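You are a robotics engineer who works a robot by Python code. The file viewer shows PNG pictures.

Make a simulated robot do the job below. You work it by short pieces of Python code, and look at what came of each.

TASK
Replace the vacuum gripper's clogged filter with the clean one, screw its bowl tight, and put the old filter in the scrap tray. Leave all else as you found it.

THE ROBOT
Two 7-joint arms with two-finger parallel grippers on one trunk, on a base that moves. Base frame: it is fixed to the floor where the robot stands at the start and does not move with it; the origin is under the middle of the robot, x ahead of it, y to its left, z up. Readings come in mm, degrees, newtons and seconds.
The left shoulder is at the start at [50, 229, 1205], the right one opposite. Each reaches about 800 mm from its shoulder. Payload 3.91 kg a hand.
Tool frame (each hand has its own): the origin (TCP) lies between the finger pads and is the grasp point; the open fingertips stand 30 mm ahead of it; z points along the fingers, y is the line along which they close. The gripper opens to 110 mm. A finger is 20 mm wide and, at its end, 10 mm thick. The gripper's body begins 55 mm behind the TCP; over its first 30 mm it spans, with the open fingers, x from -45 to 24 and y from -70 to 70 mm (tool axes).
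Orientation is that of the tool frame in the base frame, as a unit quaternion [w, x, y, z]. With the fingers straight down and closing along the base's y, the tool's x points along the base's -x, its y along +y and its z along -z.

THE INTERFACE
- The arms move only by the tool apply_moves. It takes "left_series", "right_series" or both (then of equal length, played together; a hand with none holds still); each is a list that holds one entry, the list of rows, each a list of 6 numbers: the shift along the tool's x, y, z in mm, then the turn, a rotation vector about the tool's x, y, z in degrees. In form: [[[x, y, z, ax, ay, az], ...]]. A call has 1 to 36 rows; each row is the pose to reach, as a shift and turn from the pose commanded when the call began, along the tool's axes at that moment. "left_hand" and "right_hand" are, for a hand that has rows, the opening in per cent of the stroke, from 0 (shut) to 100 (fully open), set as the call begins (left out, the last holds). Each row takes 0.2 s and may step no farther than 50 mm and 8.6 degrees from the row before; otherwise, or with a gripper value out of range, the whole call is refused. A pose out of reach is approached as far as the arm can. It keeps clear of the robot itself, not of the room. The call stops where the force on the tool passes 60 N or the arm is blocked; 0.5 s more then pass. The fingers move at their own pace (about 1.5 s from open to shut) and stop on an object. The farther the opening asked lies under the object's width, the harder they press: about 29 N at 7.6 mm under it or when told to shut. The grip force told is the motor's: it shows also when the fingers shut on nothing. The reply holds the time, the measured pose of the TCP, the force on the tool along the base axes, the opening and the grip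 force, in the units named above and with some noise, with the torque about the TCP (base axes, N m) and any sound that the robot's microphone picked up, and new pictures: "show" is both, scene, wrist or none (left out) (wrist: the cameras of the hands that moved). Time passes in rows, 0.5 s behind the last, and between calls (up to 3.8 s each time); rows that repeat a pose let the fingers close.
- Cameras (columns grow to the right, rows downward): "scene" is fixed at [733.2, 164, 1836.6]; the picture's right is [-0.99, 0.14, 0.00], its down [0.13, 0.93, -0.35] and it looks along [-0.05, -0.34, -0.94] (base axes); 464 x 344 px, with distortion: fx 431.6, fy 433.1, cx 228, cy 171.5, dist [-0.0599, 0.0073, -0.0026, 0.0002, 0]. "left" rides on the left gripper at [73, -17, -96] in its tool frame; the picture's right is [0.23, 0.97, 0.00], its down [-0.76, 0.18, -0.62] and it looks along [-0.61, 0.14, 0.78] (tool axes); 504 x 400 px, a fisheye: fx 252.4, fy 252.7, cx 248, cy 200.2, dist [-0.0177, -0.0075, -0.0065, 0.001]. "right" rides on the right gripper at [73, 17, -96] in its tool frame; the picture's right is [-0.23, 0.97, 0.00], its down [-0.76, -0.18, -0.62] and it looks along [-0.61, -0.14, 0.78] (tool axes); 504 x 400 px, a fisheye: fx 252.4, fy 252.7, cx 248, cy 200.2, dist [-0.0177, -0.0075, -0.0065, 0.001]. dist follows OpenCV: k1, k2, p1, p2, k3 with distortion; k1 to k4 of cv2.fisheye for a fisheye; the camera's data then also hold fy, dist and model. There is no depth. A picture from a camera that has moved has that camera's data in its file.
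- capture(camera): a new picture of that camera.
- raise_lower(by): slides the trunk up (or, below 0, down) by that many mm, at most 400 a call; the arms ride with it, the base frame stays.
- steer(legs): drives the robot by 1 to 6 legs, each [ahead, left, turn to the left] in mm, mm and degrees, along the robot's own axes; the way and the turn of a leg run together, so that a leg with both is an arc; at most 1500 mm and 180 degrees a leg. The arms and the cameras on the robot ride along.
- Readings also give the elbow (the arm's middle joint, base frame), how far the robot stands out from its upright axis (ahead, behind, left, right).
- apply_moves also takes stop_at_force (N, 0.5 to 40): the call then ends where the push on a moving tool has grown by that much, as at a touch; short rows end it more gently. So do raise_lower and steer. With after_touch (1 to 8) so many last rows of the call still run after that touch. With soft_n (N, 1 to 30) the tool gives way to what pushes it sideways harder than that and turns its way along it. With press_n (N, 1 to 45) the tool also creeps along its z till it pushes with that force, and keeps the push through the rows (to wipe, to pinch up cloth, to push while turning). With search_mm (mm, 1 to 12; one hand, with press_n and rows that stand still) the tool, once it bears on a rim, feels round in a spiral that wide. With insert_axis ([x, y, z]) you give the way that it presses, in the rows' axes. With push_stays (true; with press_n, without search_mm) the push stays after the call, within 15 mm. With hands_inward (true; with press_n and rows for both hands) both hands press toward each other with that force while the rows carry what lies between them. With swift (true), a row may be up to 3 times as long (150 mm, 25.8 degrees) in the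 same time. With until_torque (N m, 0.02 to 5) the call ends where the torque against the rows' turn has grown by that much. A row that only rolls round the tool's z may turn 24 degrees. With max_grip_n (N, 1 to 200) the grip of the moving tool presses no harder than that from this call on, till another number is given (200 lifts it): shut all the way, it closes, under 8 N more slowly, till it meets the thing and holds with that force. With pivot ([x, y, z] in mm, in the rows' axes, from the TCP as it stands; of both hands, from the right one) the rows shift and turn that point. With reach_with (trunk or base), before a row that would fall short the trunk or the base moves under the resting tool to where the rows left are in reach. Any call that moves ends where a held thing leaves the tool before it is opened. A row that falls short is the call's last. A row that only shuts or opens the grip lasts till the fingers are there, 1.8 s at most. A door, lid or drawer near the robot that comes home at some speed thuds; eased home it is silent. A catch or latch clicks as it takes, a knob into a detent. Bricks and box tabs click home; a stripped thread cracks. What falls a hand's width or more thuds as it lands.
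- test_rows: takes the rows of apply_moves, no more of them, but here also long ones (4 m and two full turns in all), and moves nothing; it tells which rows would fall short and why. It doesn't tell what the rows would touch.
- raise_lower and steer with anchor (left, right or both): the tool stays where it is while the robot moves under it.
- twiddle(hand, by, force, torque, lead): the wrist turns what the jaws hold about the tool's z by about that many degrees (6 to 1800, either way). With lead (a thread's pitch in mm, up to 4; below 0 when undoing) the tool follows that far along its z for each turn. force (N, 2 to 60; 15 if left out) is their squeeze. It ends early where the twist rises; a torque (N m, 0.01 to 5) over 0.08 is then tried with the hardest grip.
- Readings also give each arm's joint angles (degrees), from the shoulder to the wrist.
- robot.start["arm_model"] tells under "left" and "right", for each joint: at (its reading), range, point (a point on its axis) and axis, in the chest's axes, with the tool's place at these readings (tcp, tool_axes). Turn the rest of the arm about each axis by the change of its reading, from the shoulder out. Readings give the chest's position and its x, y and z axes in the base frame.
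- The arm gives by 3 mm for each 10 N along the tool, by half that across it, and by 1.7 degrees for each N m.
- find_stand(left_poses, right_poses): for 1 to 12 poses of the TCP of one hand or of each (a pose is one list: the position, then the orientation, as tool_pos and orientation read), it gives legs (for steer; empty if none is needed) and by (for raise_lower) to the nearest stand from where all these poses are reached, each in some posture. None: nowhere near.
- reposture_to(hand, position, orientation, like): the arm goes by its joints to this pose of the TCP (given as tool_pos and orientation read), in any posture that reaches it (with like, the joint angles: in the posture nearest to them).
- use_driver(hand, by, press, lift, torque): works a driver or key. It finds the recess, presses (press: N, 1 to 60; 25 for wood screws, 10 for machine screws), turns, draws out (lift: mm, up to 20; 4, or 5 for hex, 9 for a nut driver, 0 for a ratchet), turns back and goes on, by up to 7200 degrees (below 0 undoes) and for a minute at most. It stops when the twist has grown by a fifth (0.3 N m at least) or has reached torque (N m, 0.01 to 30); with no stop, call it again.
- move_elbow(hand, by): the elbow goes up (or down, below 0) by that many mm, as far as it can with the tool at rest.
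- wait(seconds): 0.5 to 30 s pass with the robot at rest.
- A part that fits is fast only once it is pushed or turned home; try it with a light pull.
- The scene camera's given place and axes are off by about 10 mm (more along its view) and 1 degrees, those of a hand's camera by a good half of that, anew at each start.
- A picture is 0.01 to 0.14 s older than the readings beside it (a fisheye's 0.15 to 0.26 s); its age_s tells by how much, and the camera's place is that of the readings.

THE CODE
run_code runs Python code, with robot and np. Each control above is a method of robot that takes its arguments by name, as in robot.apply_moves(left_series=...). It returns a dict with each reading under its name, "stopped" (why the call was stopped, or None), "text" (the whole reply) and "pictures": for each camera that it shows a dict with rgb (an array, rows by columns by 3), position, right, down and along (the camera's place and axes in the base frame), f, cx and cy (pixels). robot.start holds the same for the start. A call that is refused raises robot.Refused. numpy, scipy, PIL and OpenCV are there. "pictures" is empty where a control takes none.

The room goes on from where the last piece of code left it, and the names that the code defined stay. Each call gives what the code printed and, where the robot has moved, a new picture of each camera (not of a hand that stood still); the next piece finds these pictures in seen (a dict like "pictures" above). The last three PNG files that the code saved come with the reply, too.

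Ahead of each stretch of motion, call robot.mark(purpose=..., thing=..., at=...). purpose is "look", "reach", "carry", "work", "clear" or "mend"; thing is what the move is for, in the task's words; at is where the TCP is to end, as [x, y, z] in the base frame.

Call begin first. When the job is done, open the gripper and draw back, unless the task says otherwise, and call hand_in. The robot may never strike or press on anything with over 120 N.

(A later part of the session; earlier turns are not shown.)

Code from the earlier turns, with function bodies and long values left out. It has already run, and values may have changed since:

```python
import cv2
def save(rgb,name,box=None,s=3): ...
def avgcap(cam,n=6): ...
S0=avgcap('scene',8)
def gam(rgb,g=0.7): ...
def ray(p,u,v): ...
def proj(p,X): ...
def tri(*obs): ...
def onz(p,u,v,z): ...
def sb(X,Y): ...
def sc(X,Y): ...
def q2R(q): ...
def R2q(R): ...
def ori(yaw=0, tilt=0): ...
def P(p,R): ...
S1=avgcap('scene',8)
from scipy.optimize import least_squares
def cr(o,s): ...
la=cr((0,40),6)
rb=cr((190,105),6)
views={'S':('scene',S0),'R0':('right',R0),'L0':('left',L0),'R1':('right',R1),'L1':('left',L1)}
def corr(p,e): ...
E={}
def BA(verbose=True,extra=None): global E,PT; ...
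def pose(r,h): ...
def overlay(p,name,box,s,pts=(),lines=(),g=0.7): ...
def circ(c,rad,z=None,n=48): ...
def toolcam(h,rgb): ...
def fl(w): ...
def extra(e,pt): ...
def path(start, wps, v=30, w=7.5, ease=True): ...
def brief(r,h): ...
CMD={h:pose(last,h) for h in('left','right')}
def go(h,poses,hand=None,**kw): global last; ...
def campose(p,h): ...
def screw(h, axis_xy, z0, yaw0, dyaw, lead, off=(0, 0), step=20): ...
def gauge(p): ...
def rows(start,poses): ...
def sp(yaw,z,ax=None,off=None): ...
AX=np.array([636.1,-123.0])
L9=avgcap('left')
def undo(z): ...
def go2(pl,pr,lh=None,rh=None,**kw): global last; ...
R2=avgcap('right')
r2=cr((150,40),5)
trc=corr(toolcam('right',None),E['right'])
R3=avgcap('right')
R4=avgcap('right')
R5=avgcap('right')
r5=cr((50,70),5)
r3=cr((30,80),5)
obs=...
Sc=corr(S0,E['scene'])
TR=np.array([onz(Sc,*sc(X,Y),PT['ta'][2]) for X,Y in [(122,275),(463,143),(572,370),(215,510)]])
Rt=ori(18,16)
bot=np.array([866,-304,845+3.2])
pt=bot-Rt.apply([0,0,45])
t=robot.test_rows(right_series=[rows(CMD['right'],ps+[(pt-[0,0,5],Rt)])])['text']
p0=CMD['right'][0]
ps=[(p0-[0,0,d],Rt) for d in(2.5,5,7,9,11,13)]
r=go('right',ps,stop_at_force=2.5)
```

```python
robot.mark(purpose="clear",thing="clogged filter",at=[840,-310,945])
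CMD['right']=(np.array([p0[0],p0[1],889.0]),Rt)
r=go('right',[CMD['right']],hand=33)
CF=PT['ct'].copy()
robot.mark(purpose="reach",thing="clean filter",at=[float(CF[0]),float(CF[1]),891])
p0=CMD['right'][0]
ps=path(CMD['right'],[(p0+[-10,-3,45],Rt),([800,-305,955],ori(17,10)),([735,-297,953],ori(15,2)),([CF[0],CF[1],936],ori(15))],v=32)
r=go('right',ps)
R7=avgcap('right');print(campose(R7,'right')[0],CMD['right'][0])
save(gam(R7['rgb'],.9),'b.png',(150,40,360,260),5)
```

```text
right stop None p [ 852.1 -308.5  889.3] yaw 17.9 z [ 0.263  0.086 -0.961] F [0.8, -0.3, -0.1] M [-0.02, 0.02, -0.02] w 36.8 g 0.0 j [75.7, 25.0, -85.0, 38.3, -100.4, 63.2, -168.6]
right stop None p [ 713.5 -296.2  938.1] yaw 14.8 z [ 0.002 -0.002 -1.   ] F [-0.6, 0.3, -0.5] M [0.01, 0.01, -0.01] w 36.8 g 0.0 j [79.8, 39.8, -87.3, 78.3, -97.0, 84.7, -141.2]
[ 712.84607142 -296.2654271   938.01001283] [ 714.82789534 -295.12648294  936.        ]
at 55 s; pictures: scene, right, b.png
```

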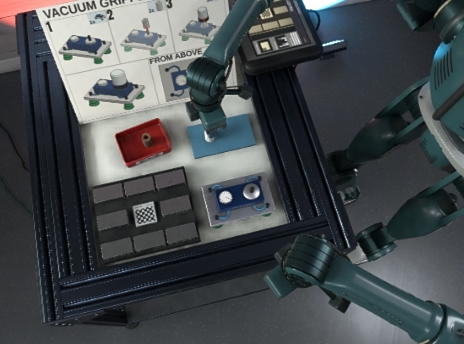

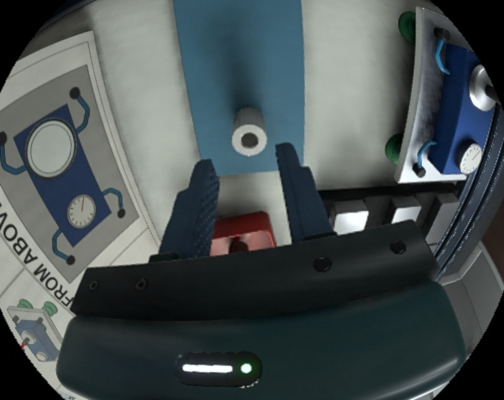

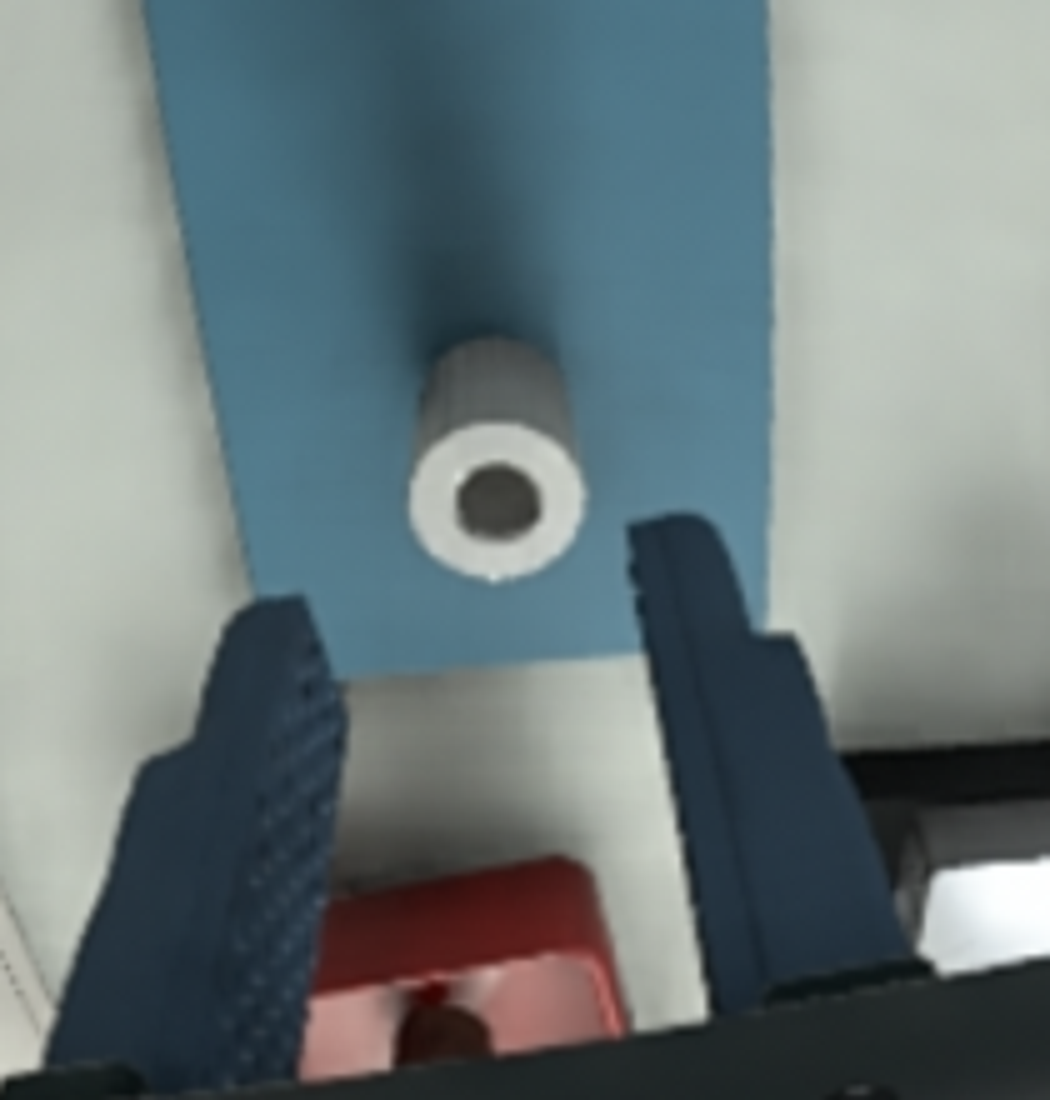

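```python
def fit_top(rgb,guess,white=True):
    # fit the top face's outer rim and bore as circles in the tool frame, by image edges
    g=cv2.GaussianBlur(np.asarray(rgb,float).mean(2),(0,0),.6)
    from scipy.ndimage import map_coordinates
    from scipy.optimize import minimize
    def samp(c,rad):
        uv=proj(trc,circ(c,rad,n=90));return map_coordinates(g,[uv[:,1],uv[:,0]],order=3,mode='nearest')
    def f(x):
        c=x[:3];return -(np.mean(samp(c,11.5-.6)-samp(c,11.5+.6))+np.mean(samp(c,x[3]+.6)-samp(c,x[3]-.6)))
    s=minimize(f,np.r_[guess,5.4],method='Nelder-Mead',options=dict(initial_simplex=np.r_[guess,5.4]+np.vstack([np.zeros(4),np.diag([.7,.7,1.5,.3])])))
    return s.x.round(2)
for z in(54,56,58): print(onz(trc,*r2(498,501),z))
print(fit_top(R7['rgb'],onz(trc,*r2(498,501),55)))
print('old hover',fit_top(R2['rgb'],onz(trc,*r2(491,554),54)),'old grip',fit_top(R4['rgb'],[0,0,8]),fit_top(R5['rgb'],[0,0,8]))
```

```text
[ 5.1  3.3 54. ]
[ 4.2  3.1 56. ]
[ 3.3  2.9 58. ]
[ 4.91  3.24 53.58  5.64]
old hover [-1.44  0.83 51.5   5.59] old grip [-0.98 -0.44  7.26  5.81] [-6.18 -1.97 16.57  5.44]
at 55 s; pictures: none, as the robot has not moved
```

```python
R7b=avgcap('right');S8=avgcap('scene')
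c=corr(R7b,E['right'])
overlay(c,'a.png',(150,40,360,260),5,pts=[PT[k] for k in('ct','mc','md','ta')],lines=[circ(PT['ct'],11.5),circ(PT['ct'],11.5,845.7)],g=.9)
save(gam(np.hstack([S1['rgb'][110:165,180:260],S8['rgb'][110:165,180:260]])),'b.png',None,8)
print(fit_top(R7b['rgb'],onz(trc,*r2(498,501),55)),R7b['position'],R7b['along'],campose(R7b,'right')[1].as_matrix().round(4))
```

```text
[ 4.92  3.24 53.57  5.64] [ 637.9 -298.  1034. ] [ 0.6231  0.0149 -0.782 ] [[-9.673e-01 -2.537e-01  2.000e-04]
 [-2.537e-01  9.673e-01 -3.500e-03]
 [ 7.000e-04 -3.500e-03 -1.000e+00]]
at 55 s; pictures: a.png, b.png
```

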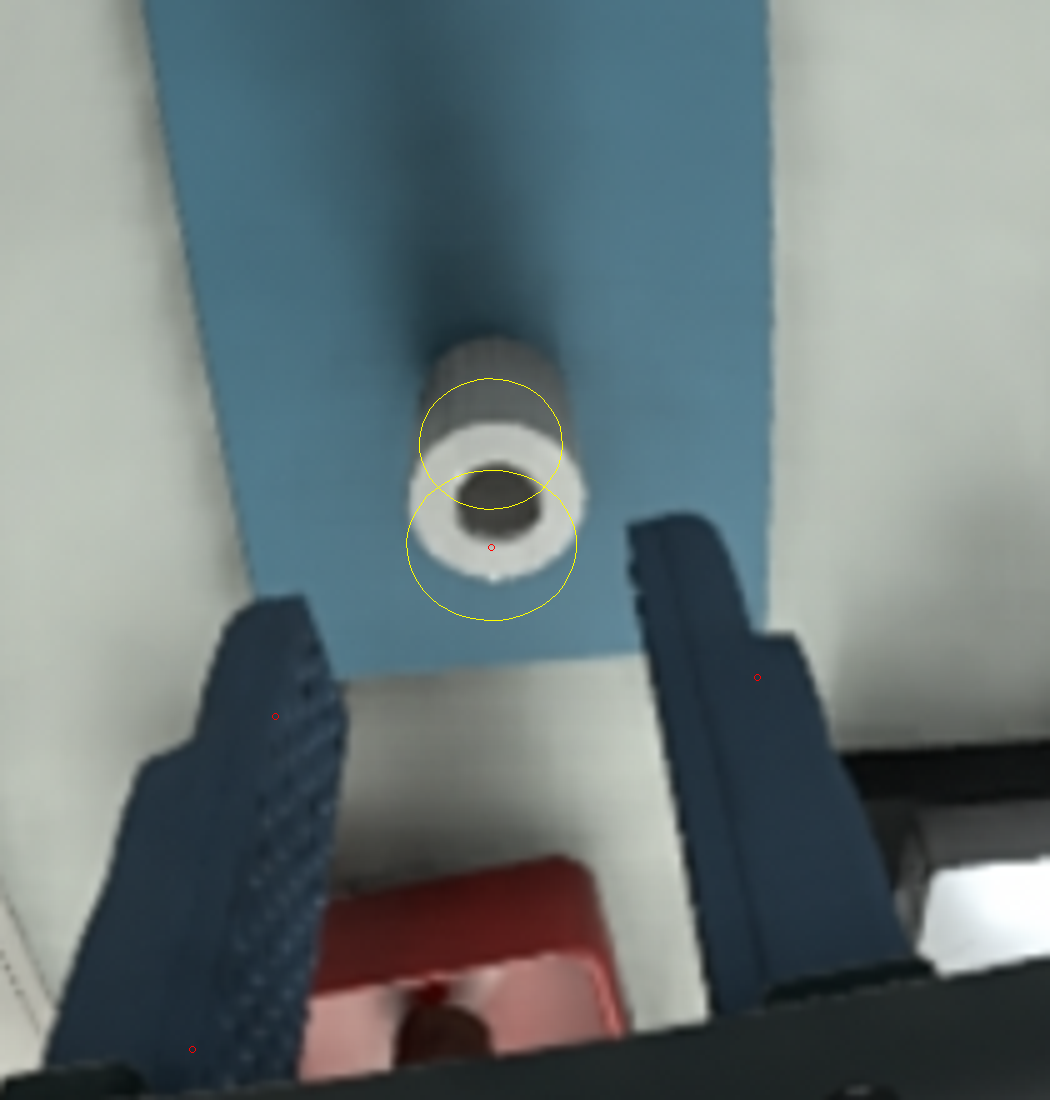

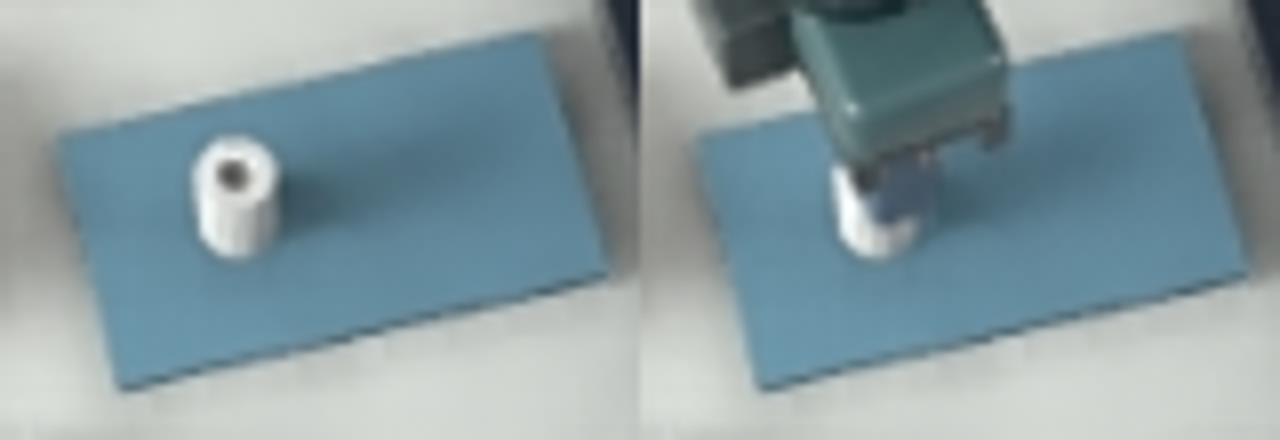

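```python
print(R7b['age_s'])
r=robot.wait(seconds=0.5);brief(r,'right');print(r['chest position'],r['robot x, y, heading'])
R7c=avgcap('right')
print(fit_top(R7c['rgb'],onz(trc,*r2(498,501),55)),R7c['position'],R7c['age_s'])
c=corr(R7c,E['right'])
overlay(c,'a.png',(0,0,504,270),3,pts=[PT[k] for k in('ct','mc','md','ta','pa','pd','g','fa')],lines=[np.linspace(PT[a],PT[b],20) for a,b in(('ma','mb'),('mb','mc'),('mc','md'),('md','ma'))]+[circ(PT['ct'],11.5),circ(PT['ct'],11.5,845.7),circ(AX,18,911)],g=.7)
```

```text
0.257
right stop None p [ 713.4 -296.3  938. ] yaw 14.8 z [ 0.  0. -1.] F [0.1, -0.2, 0.1] M [0.02, -0.01, 0.02] w 36.8 g 0.1 j [79.8, 39.8, -87.3, 78.3, -97.0, 84.7, -141.3]
[126.7, -202.8, 1202.8] [122.9, -201.1, 14.8]
[ 0.88  1.89 50.48  5.57] [ 637.9 -298.2 1034. ] 0.234
at 56 s; pictures: scene, a.png
```

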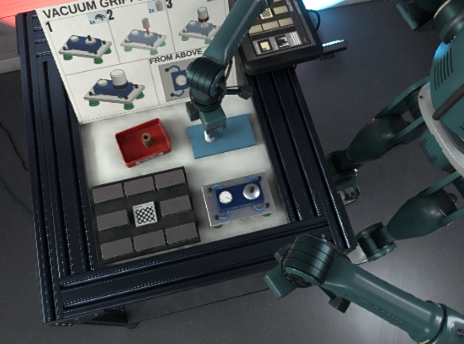

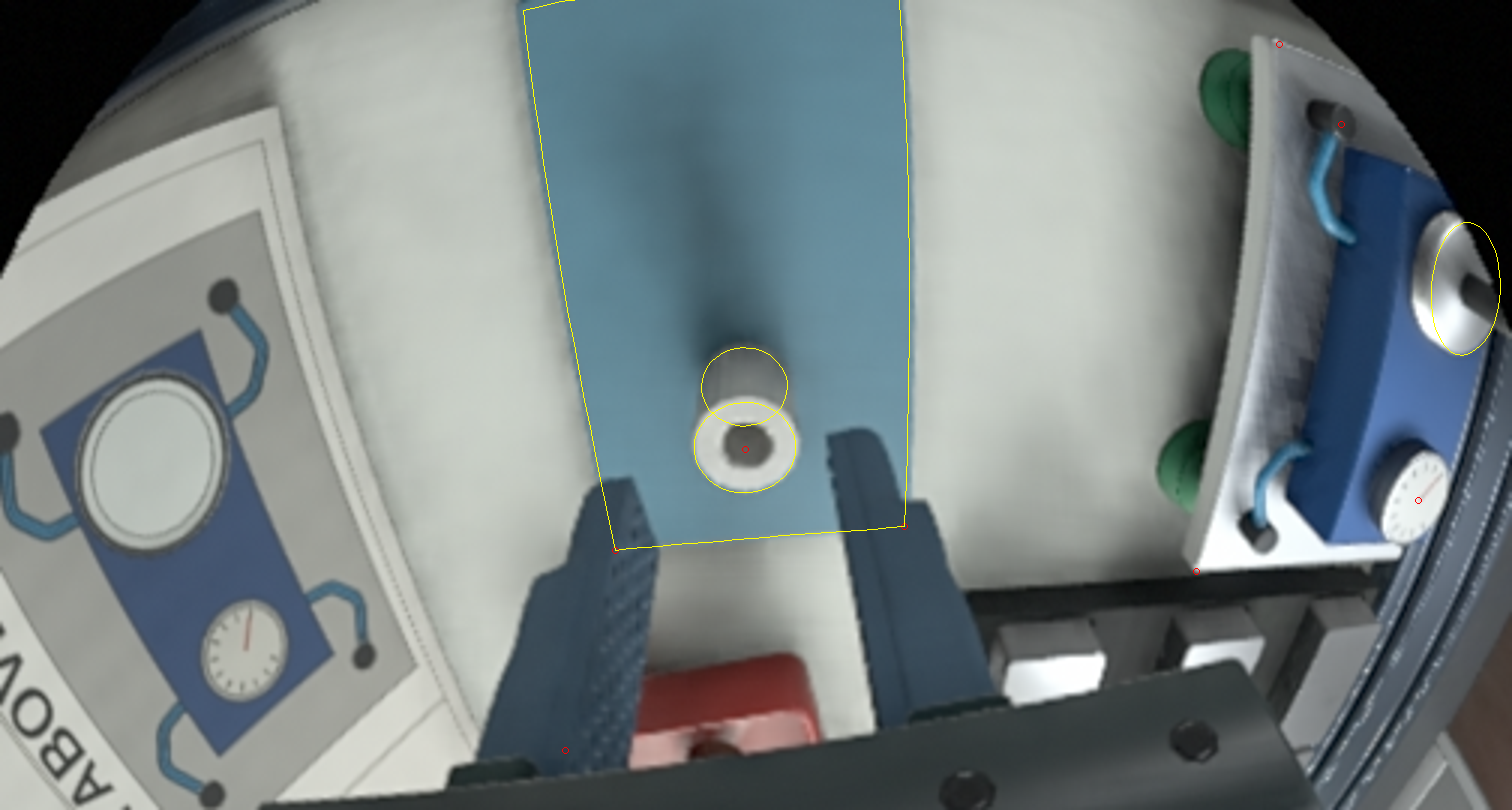

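```python
p=CMD['right'][0]+CMD['right'][1].apply([-0.3,1.7,45])
ps=path(CMD['right'],[(p,ori(15))],v=18)
r=go('right',ps)
r=go('right',[CMD['right']],hand=0,max_grip_n=12)
R8=avgcap('right');NEWGRIP=CMD['right']
print(fit_top(R8['rgb'],[-1,0,7]))
save(gam(np.hstack([R4['rgb'][110:230,190:300],R8['rgb'][110:230,190:300]]),.7),'b.png',None,6)
```

```text
right stop None p [ 713.5 -295.   892.6] yaw 14.8 z [ 0.  0. -1.] F [-0.6, -0.1, 0.1] M [-0.02, -0.01, -0.04] w 36.8 g 0.0 j [75.6, 38.2, -88.7, 75.2, -99.2, 79.8, -142.2]
right stop None p [ 713.6 -295.   892.4] yaw 14.8 z [ 0.  0. -1.] F [-0.7, 0.1, 0.5] M [0.01, 0.01, 0.01] w 23.1 g 11.6 j [75.5, 38.1, -88.7, 75.1, -99.2, 79.8, -142.2]
[ 1.32 -0.27  5.59  5.82]
at 59 s; pictures: scene, right, b.png
```

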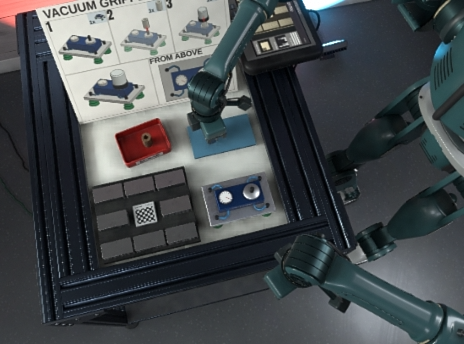

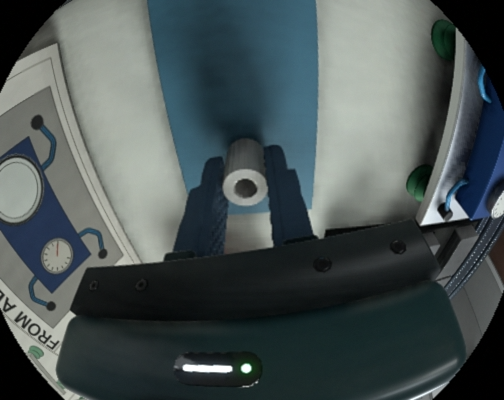

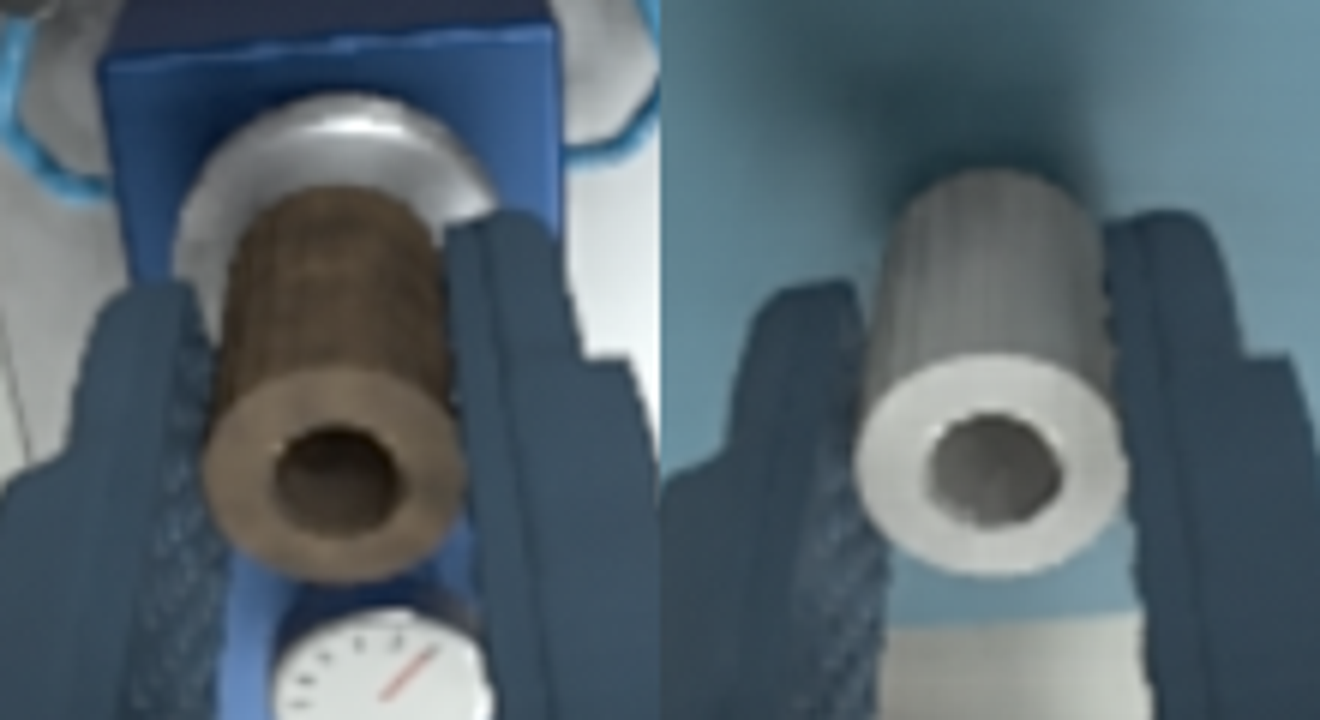

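```python
S9=avgcap('scene',8);Sc=corr(S9,E['scene'])
overlay(Sc,'a.png',(235,172,270,207),24,lines=[circ(AX,18,907),circ(AX,4.6,907),circ(AX,4.6,930)],g=.7)
c=corr(R7c,E['right'])
overlay(c,'b.png',(444,50,504,130),12,lines=[circ(AX,18,907),circ(AX,4.6,907),circ(AX,4.6,920)],g=.7)
```

```text
at 59 s; pictures: a.png, b.png
```

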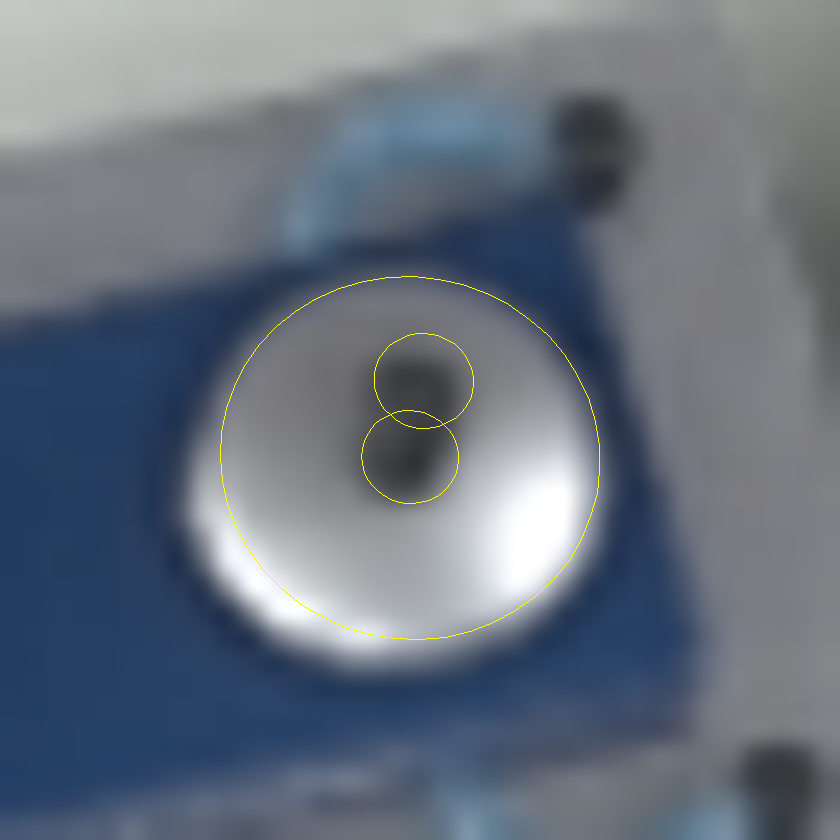

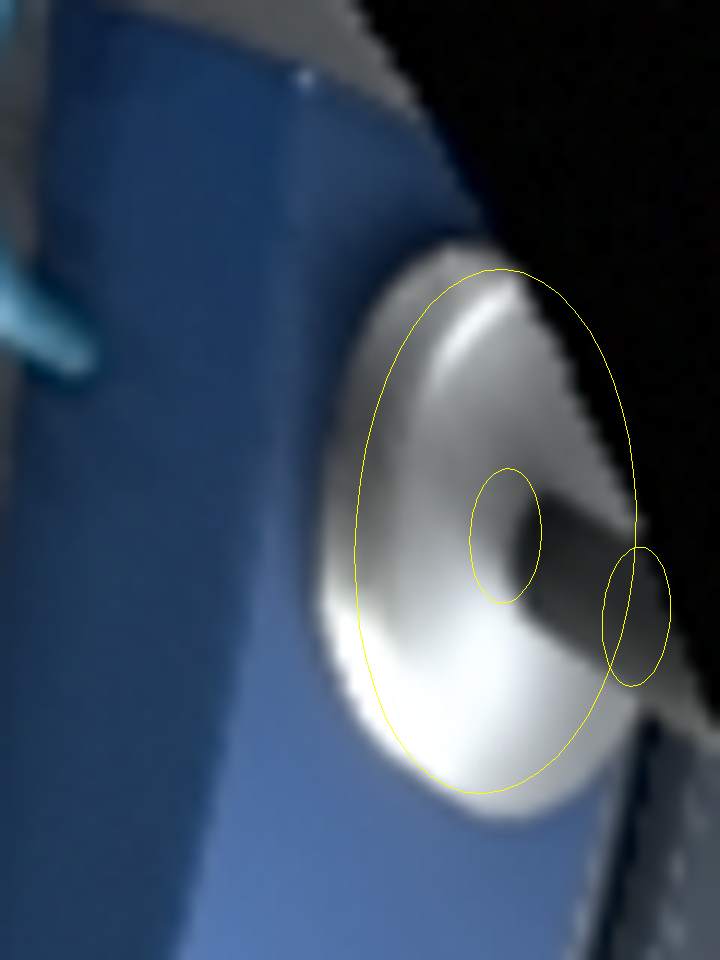

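```python
robot.mark(purpose="carry",thing="clean filter",at=[637.6,-122.3,954])
p0=CMD['right'][0];ph=np.array([638.5,-121.0,980])
ps=path(CMD['right'],[(p0+[0,0,30],ori(15)),([695,-255,975],ori(15)),([650,-150,990],ori(15)),(ph,ori(15))],v=33)
r=go('right',ps+[ps[-1]]*2)
R9=avgcap('right')
print(fit_top(R9['rgb'],[1,0,6]),campose(R9,'right')[0])
save(gam(R9['rgb'],.7),'a.png',(180,70,320,240),7)
save(gam(R4['rgb'],.7),'b.png',(180,70,320,240),7)
```

```text
right stop None p [ 638.4 -121.2  982.7] yaw 14.8 z [ 0.  0. -1.] F [-0.4, 0.0, 0.8] M [0.01, -0.03, 0.0] w 23.1 g 10.7 j [83.6, 17.7, -86.2, 78.5, -96.4, 90.8, -119.3]
[ 1.95 -0.15  4.59  5.78] [ 638.20625922 -120.65665799  980.58294031]
at 61 s; pictures: scene, right, a.png, b.png
```

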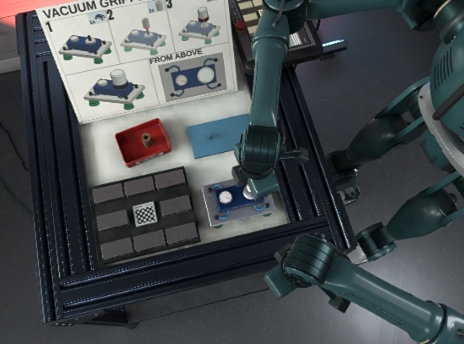

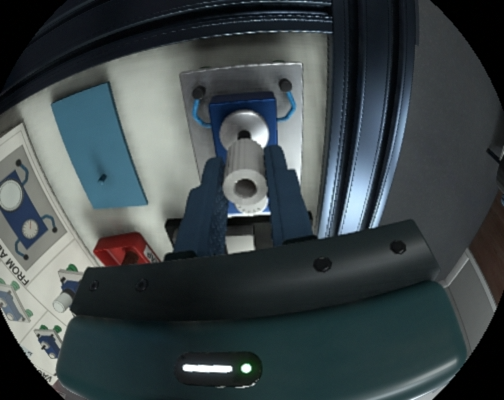

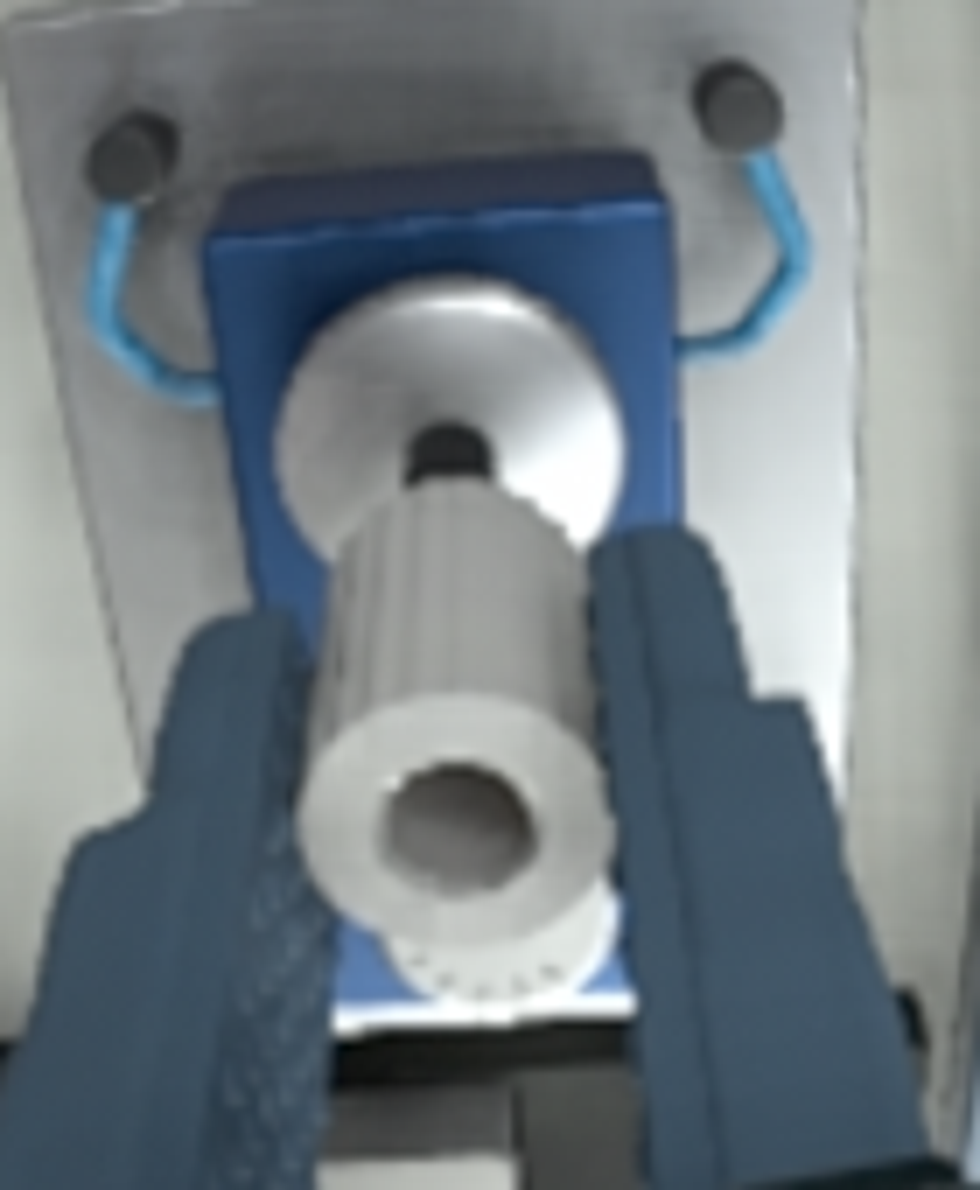

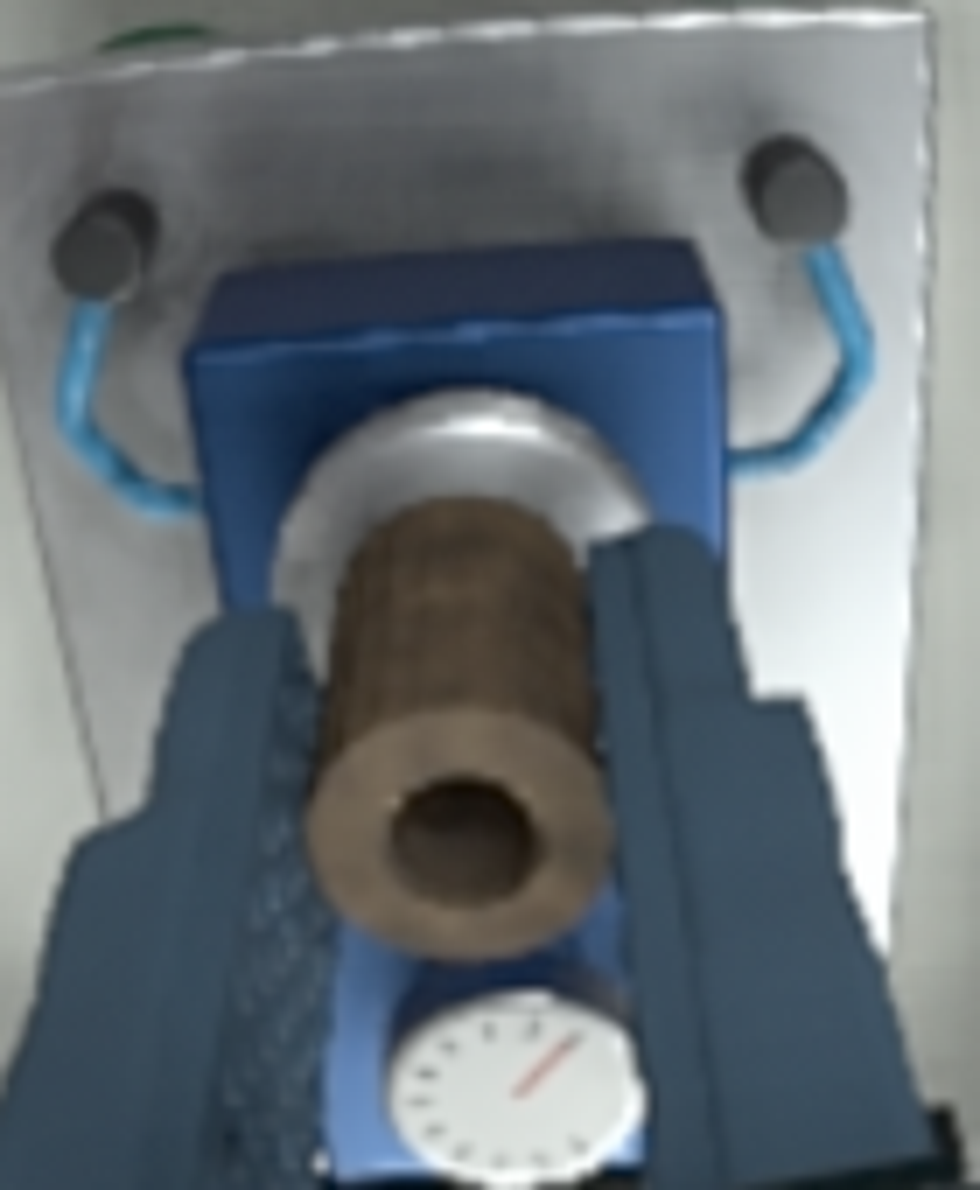

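```python
r9=cr((180,70),7)
f4=[((98,256),954.9-885),((802,199),954.9-885.5),((188,358),954.9-902),((721,315),954.9-902)]
f9=[(125,165),(742,111),(207,240),(670,203)]
X4=np.array([onz(trc,*r9(*a),z) for a,z in f4]);print(X4)
s=least_squares(lambda t:(proj(trc,X4+t)-np.array([r9(*a) for a in f9])).ravel(),[0,0,27]);print('shift of base in tool frame',s.x.round(2),s.fun.round(2))
zs=44+s.x[2]
def near_fit(pix,z,rad):
    pts=np.array([onz(trc,*r9(*a),z)[:2] for a in pix])
    s=least_squares(lambda c:np.linalg.norm(pts-c,axis=1)-rad,pts.mean(0)-[rad/2,0]);return s.x.round(2),s.fun.round(2)
print('stem',near_fit([(450,421),(406,461),(493,461),(420,432),(480,432)],zs,4.6))
print('neck',near_fit([(277,455),(624,450),(560,531+45),(335,560)],zs,18)[0])
for z in(41,43): print('new bottom',z,near_fit([(455,477),(385,500),(530,504),(345,555),(575,545)],z,11.5))
print('old bottom',near_fit([(462,497),(392,518),(535,517),(348,570),(578,565)],44,11.5))
trc['rgb']=R9['rgb']
overlay(trc,'a.png',(180,70,320,240),7,lines=[circ([1.5,-.3,0],11.5,42),circ([1.5,-.3,0],11.5,5.5),circ([1.5,-.3,0],4.6,zs),circ([1.5,-.3,0],18,zs)])
```

```text
[[ 32.9 -29.4  69.9]
 [ 22.7  38.9  69.4]
 [ 25.3 -19.7  52.9]
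 [ 18.2  27.8  52.9]]
shift of base in tool frame [ 3.07 -1.22 28.2 ] [ 0.15 -0.39  0.13 -0.08 -0.07  0.35 -0.19  0.08]
stem (array([ 1.13, -1.37]), array([-0.  , -0.04, -0.11, -0.05,  0.05]))
neck [ 1.71 -0.93]
new bottom 41 (array([ 1.22, -0.22]), array([ 0.43,  0.18, -0.4 , -0.47, -0.11]))
new bottom 43 (array([ 0.38, -0.41]), array([ 0.35,  0.16, -0.37, -0.39, -0.06]))
old bottom (array([-1.77, -0.54]), array([ 0.15, -0.03,  0.03, -0.17, -0.21]))
at 61 s; pictures: a.png
```

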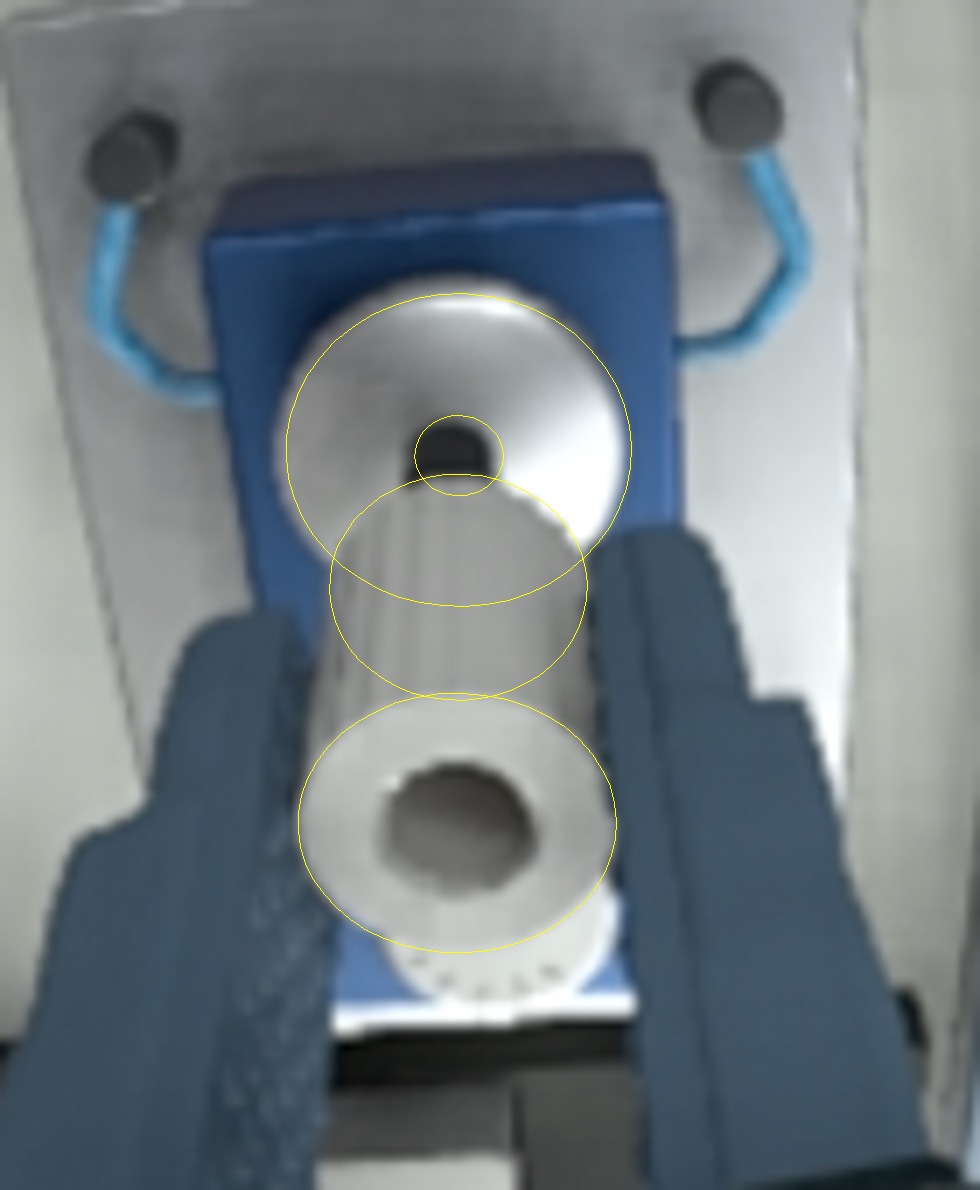

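```python
robot.mark(purpose="work",thing="clean filter",at=[638.2,-122.4,953])
P0,Rr=CMD['right']
ps=[(P0+Rr.apply([.4,-1.2,d]),Rr) for d in(3,7,11,15,19,23,26,28.5,31,33,35)]
r=go('right',ps,stop_at_force=4)
R10=avgcap('right')
save(gam(np.hstack([R4['rgb'][70:240,180:320],R10['rgb'][70:240,180:320]]),.7),'b.png',None,5)
```

```text
right stop stopped in row 10 (right hand): the force on the tool changed by as much as was asked; the commanded pose now lies on the row's line, as far along as the tool got p [ 637.6 -122.4  953.7] yaw 14.8 z [ 0.  0. -1.] F [-0.4, -0.8, 0.8] M [0.05, -0.03, -0.01] w 23.1 g 11.4 j [81.2, 17.8, -87.6, 78.1, -98.2, 88.0, -119.7]
at 63 s; pictures: scene, right, b.png
```

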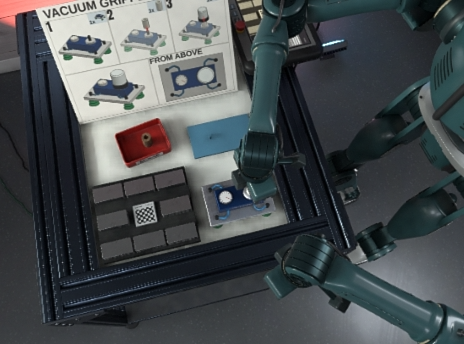

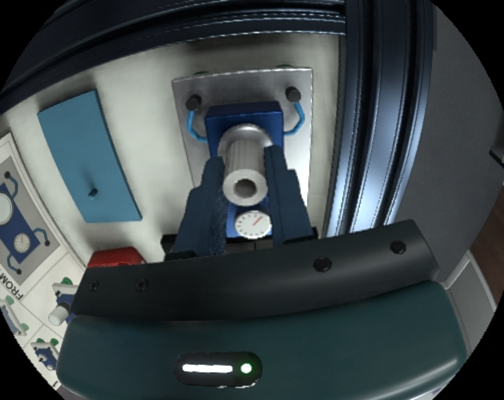

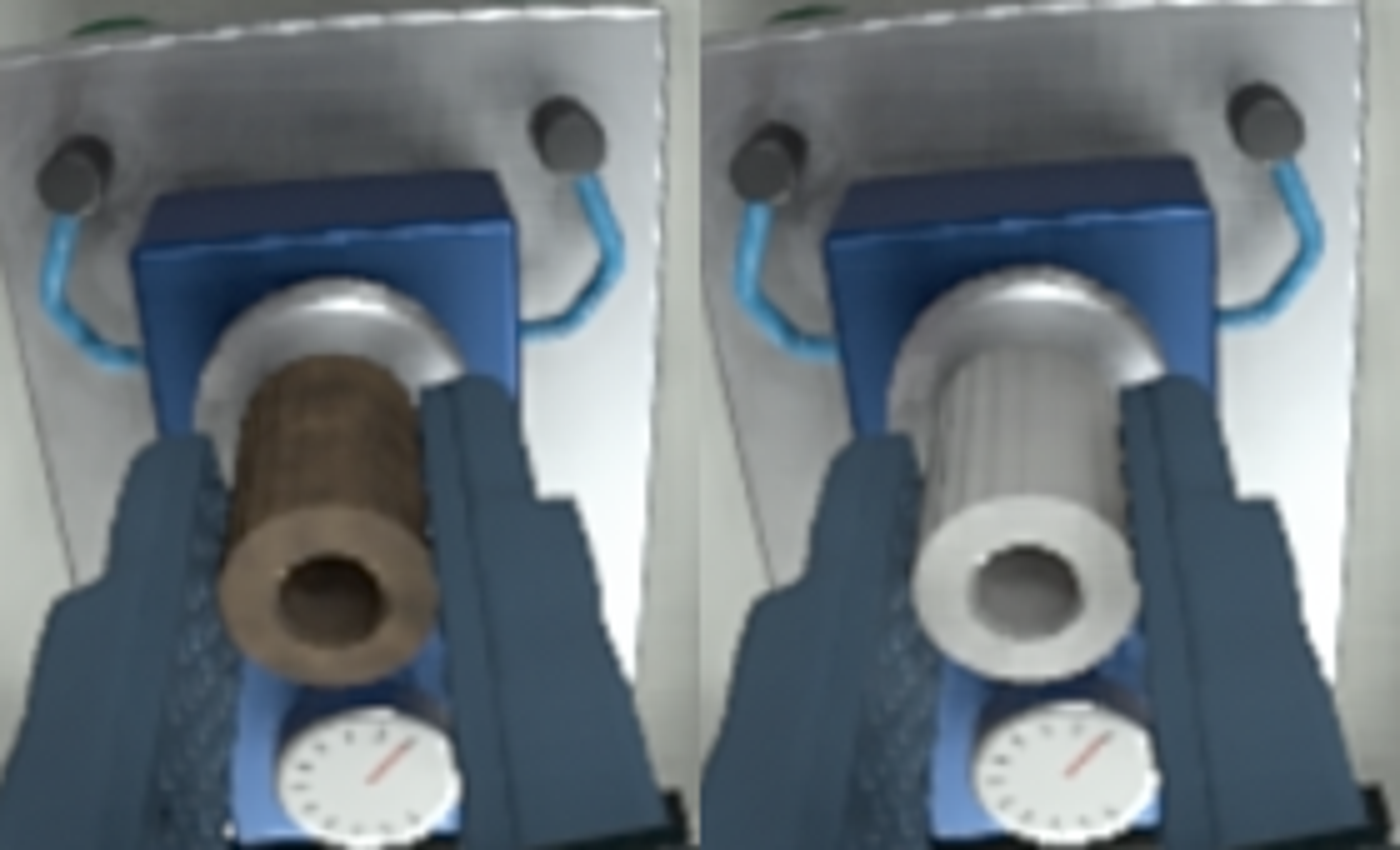

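```python
robot.mark(purpose="clear",thing="clean filter",at=[550,-305,1070])
CMD['right']=(CMD['right'][0],ori(15))
r=go('right',[CMD['right']],hand=36,max_grip_n=200)
p0=CMD['right'][0]
pr=path(CMD['right'],[(p0+[0,0,42],ori(15)),([622,-160,1025],ori(15)),([550,-305,1070],ori(15))],v=34)
pl=[CMD['left']]*4+path(CMD['left'],[([630,-90,1012],ori(296)),sp(296,1000)],v=33)
pl+=[pl[-1]]*2
for a,b in zip(pl,pr+[pr[-1]]*9): print(a[0].round(),b[0].round(),round(np.linalg.norm((a[0]-b[0])[:2])))
robot.mark(purpose="carry",thing="bowl",at=[636,-123,946])
r=go2(pl,pr)
L12=avgcap('left');S10=avgcap('scene');print(gauge(S10),campose(L12,'left')[0])
save(gam(L12['rgb'],.6),'b.png',(150,40,360,260),5)
```

```text
right stop None p [ 637.6 -122.4  953.6] yaw 14.8 z [ 0.  0. -1.] F [-0.6, -0.2, 0.4] M [-0.02, -0.05, 0.0] w 38.8 g 0.1 j [81.2, 17.8, -87.6, 78.1, -98.2, 88.0, -119.7]
[ 600.   85. 1015.] [ 638. -122.  970.] 211
[ 600.   85. 1015.] [ 636. -126.  999.] 214
[ 600.   85. 1015.] [ 627. -149. 1016.] 236
[ 600.   85. 1015.] [ 615. -174. 1029.] 259
[ 603.   67. 1015.] [ 602. -200. 1037.] 267
[ 609.   35. 1014.] [ 589. -226. 1046.] 262
[ 614.    3. 1014.] [ 576. -252. 1054.] 258
[ 620.  -29. 1013.] [ 563. -279. 1062.] 256
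[ 625.  -61. 1012.] [ 554. -297. 1068.] 247
[ 631.  -93. 1011.] [ 550. -305. 1070.] 227
[ 634. -114. 1003.] [ 550. -305. 1070.] 209
[ 636. -123. 1000.] [ 550. -305. 1070.] 201
[ 636. -123. 1000.] [ 550. -305. 1070.] 201
[ 636. -123. 1000.] [ 550. -305. 1070.] 201
left stop None p [ 634.4 -123.6  998.7] yaw -63.9 z [ 0.003  0.001 -1.   ] F [0.7, -0.2, 0.0] M [0.01, -0.02, 0.01] w 45.7 g 28.4 j [83.7, -1.1, -82.3, 62.7, -99.3, 93.9, 164.2]
right stop None p [ 550.9 -304.3 1070.2] yaw 14.8 z [ 0.  0. -1.] F [0.0, 0.0, 0.4] M [-0.05, 0.01, 0.01] w 38.8 g 0.1 j [89.1, 54.5, -77.4, 120.5, -84.5, 100.5, -113.5]
(np.float64(225.05523231651563), np.float64(196.75908070817053)) [ 635.92814477 -122.5464502   999.2744797 ]
at 67 s; pictures: scene, right, left, b.png
```

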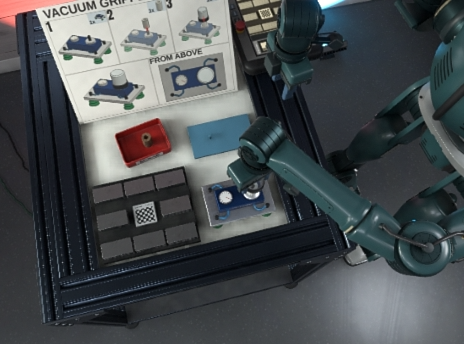

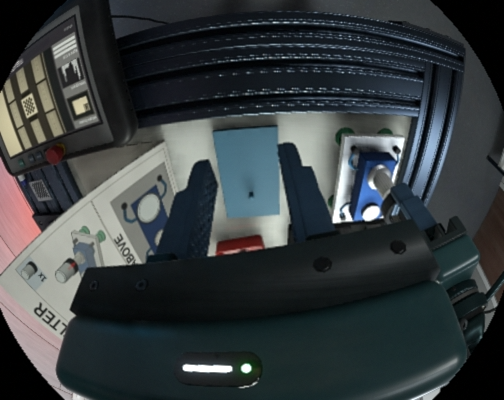

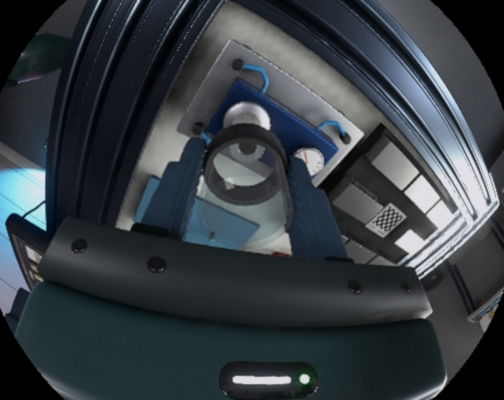

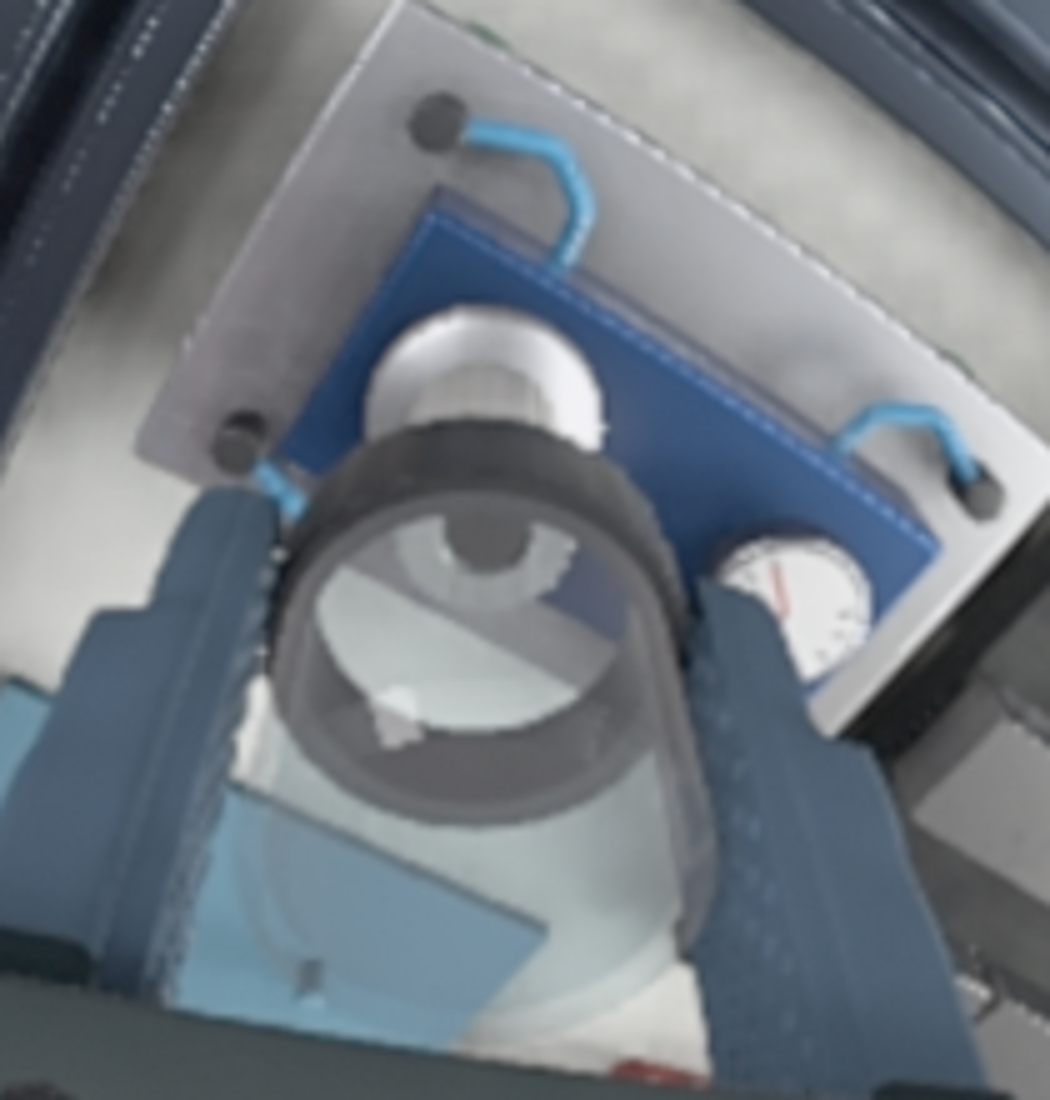

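```python
robot.mark(purpose="work",thing="bowl",at=[636,-123,940])
r=go('left',[sp(296,z) for z in(995,990,985,980,975,970,965,960,956,952,949,947,945.5,944,942.5,941)],stop_at_force=4)
print(r['text'])
L13=avgcap('left')
save(gam(np.hstack([L9['rgb'][40:260,150:380],L13['rgb'][40:260,150:380]]),.6),'b.png',None,3.5)
print(campose(L13,'left')[0])
```

```text
left stop stopped in row 16 (left hand): the force on the tool changed by as much as was asked; the commanded pose now lies on the row's line, as far along as the tool got p [ 635.3 -122.6  943. ] yaw -63.9 z [ 0.003  0.001 -1.   ] F [0.5, -0.4, 0.8] M [0.03, -0.02, 0.0] w 45.7 g 29.6 j [78.8, -1.5, -85.4, 60.8, -102.2, 88.7, 163.2]
time_s: 70.6
left_tool_pos: [635.3, -122.6, 943.0]
left_orientation: [0.001, 0.529, 0.849, 0.001]
left_wrist_force: [0.5, -0.4, 0.8]
left_moment: [0.03, -0.02, 0.0]
left_width: 45.7
left_grip_force: 29.6
left_joint angles: [78.8, -1.5, -85.4, 60.8, -102.2, 88.7, 163.2]
left_elbow: [419.3, 84.2, 1143.9]
right_tool_pos: [550.8, -304.4, 1070.2]
right_orientation: [0.0, -0.129, 0.992, 0.0]
right_wrist_force: [0.0, -0.1, 0.4]
right_moment: [0.02, -0.02, 0.01]
right_width: 38.8
right_grip_force: 0.1
right_joint angles: [89.1, 54.5, -77.4, 120.5, -84.5, 100.5, -113.5]
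right_elbow: [486.1, -593.7, 1202.2]
left joints allow a turn about the tool's z of: [330.0, -10.0]
trunk travel left (down, up): [-422.0, 81.0]
robot x, y, heading: [122.9, -201.2, 14.8]
stands out: [572.0, 295.0, 295.0, 534.0]
chest position: [126.6, -202.9, 1202.8]
chest axes: [[0.9663, 0.2574, 0.0001], [-0.2574, 0.9663, 0.0], [0.0, 0.0, 1.0]]
stopped in row 16 (left hand): the force on the tool changed by as much as was asked; the commanded pose now lies on the row's line, as far along as the tool got
[ 635.57346703 -121.80720776  943.80294913]
at 71 s; pictures: scene, left, b.png
```

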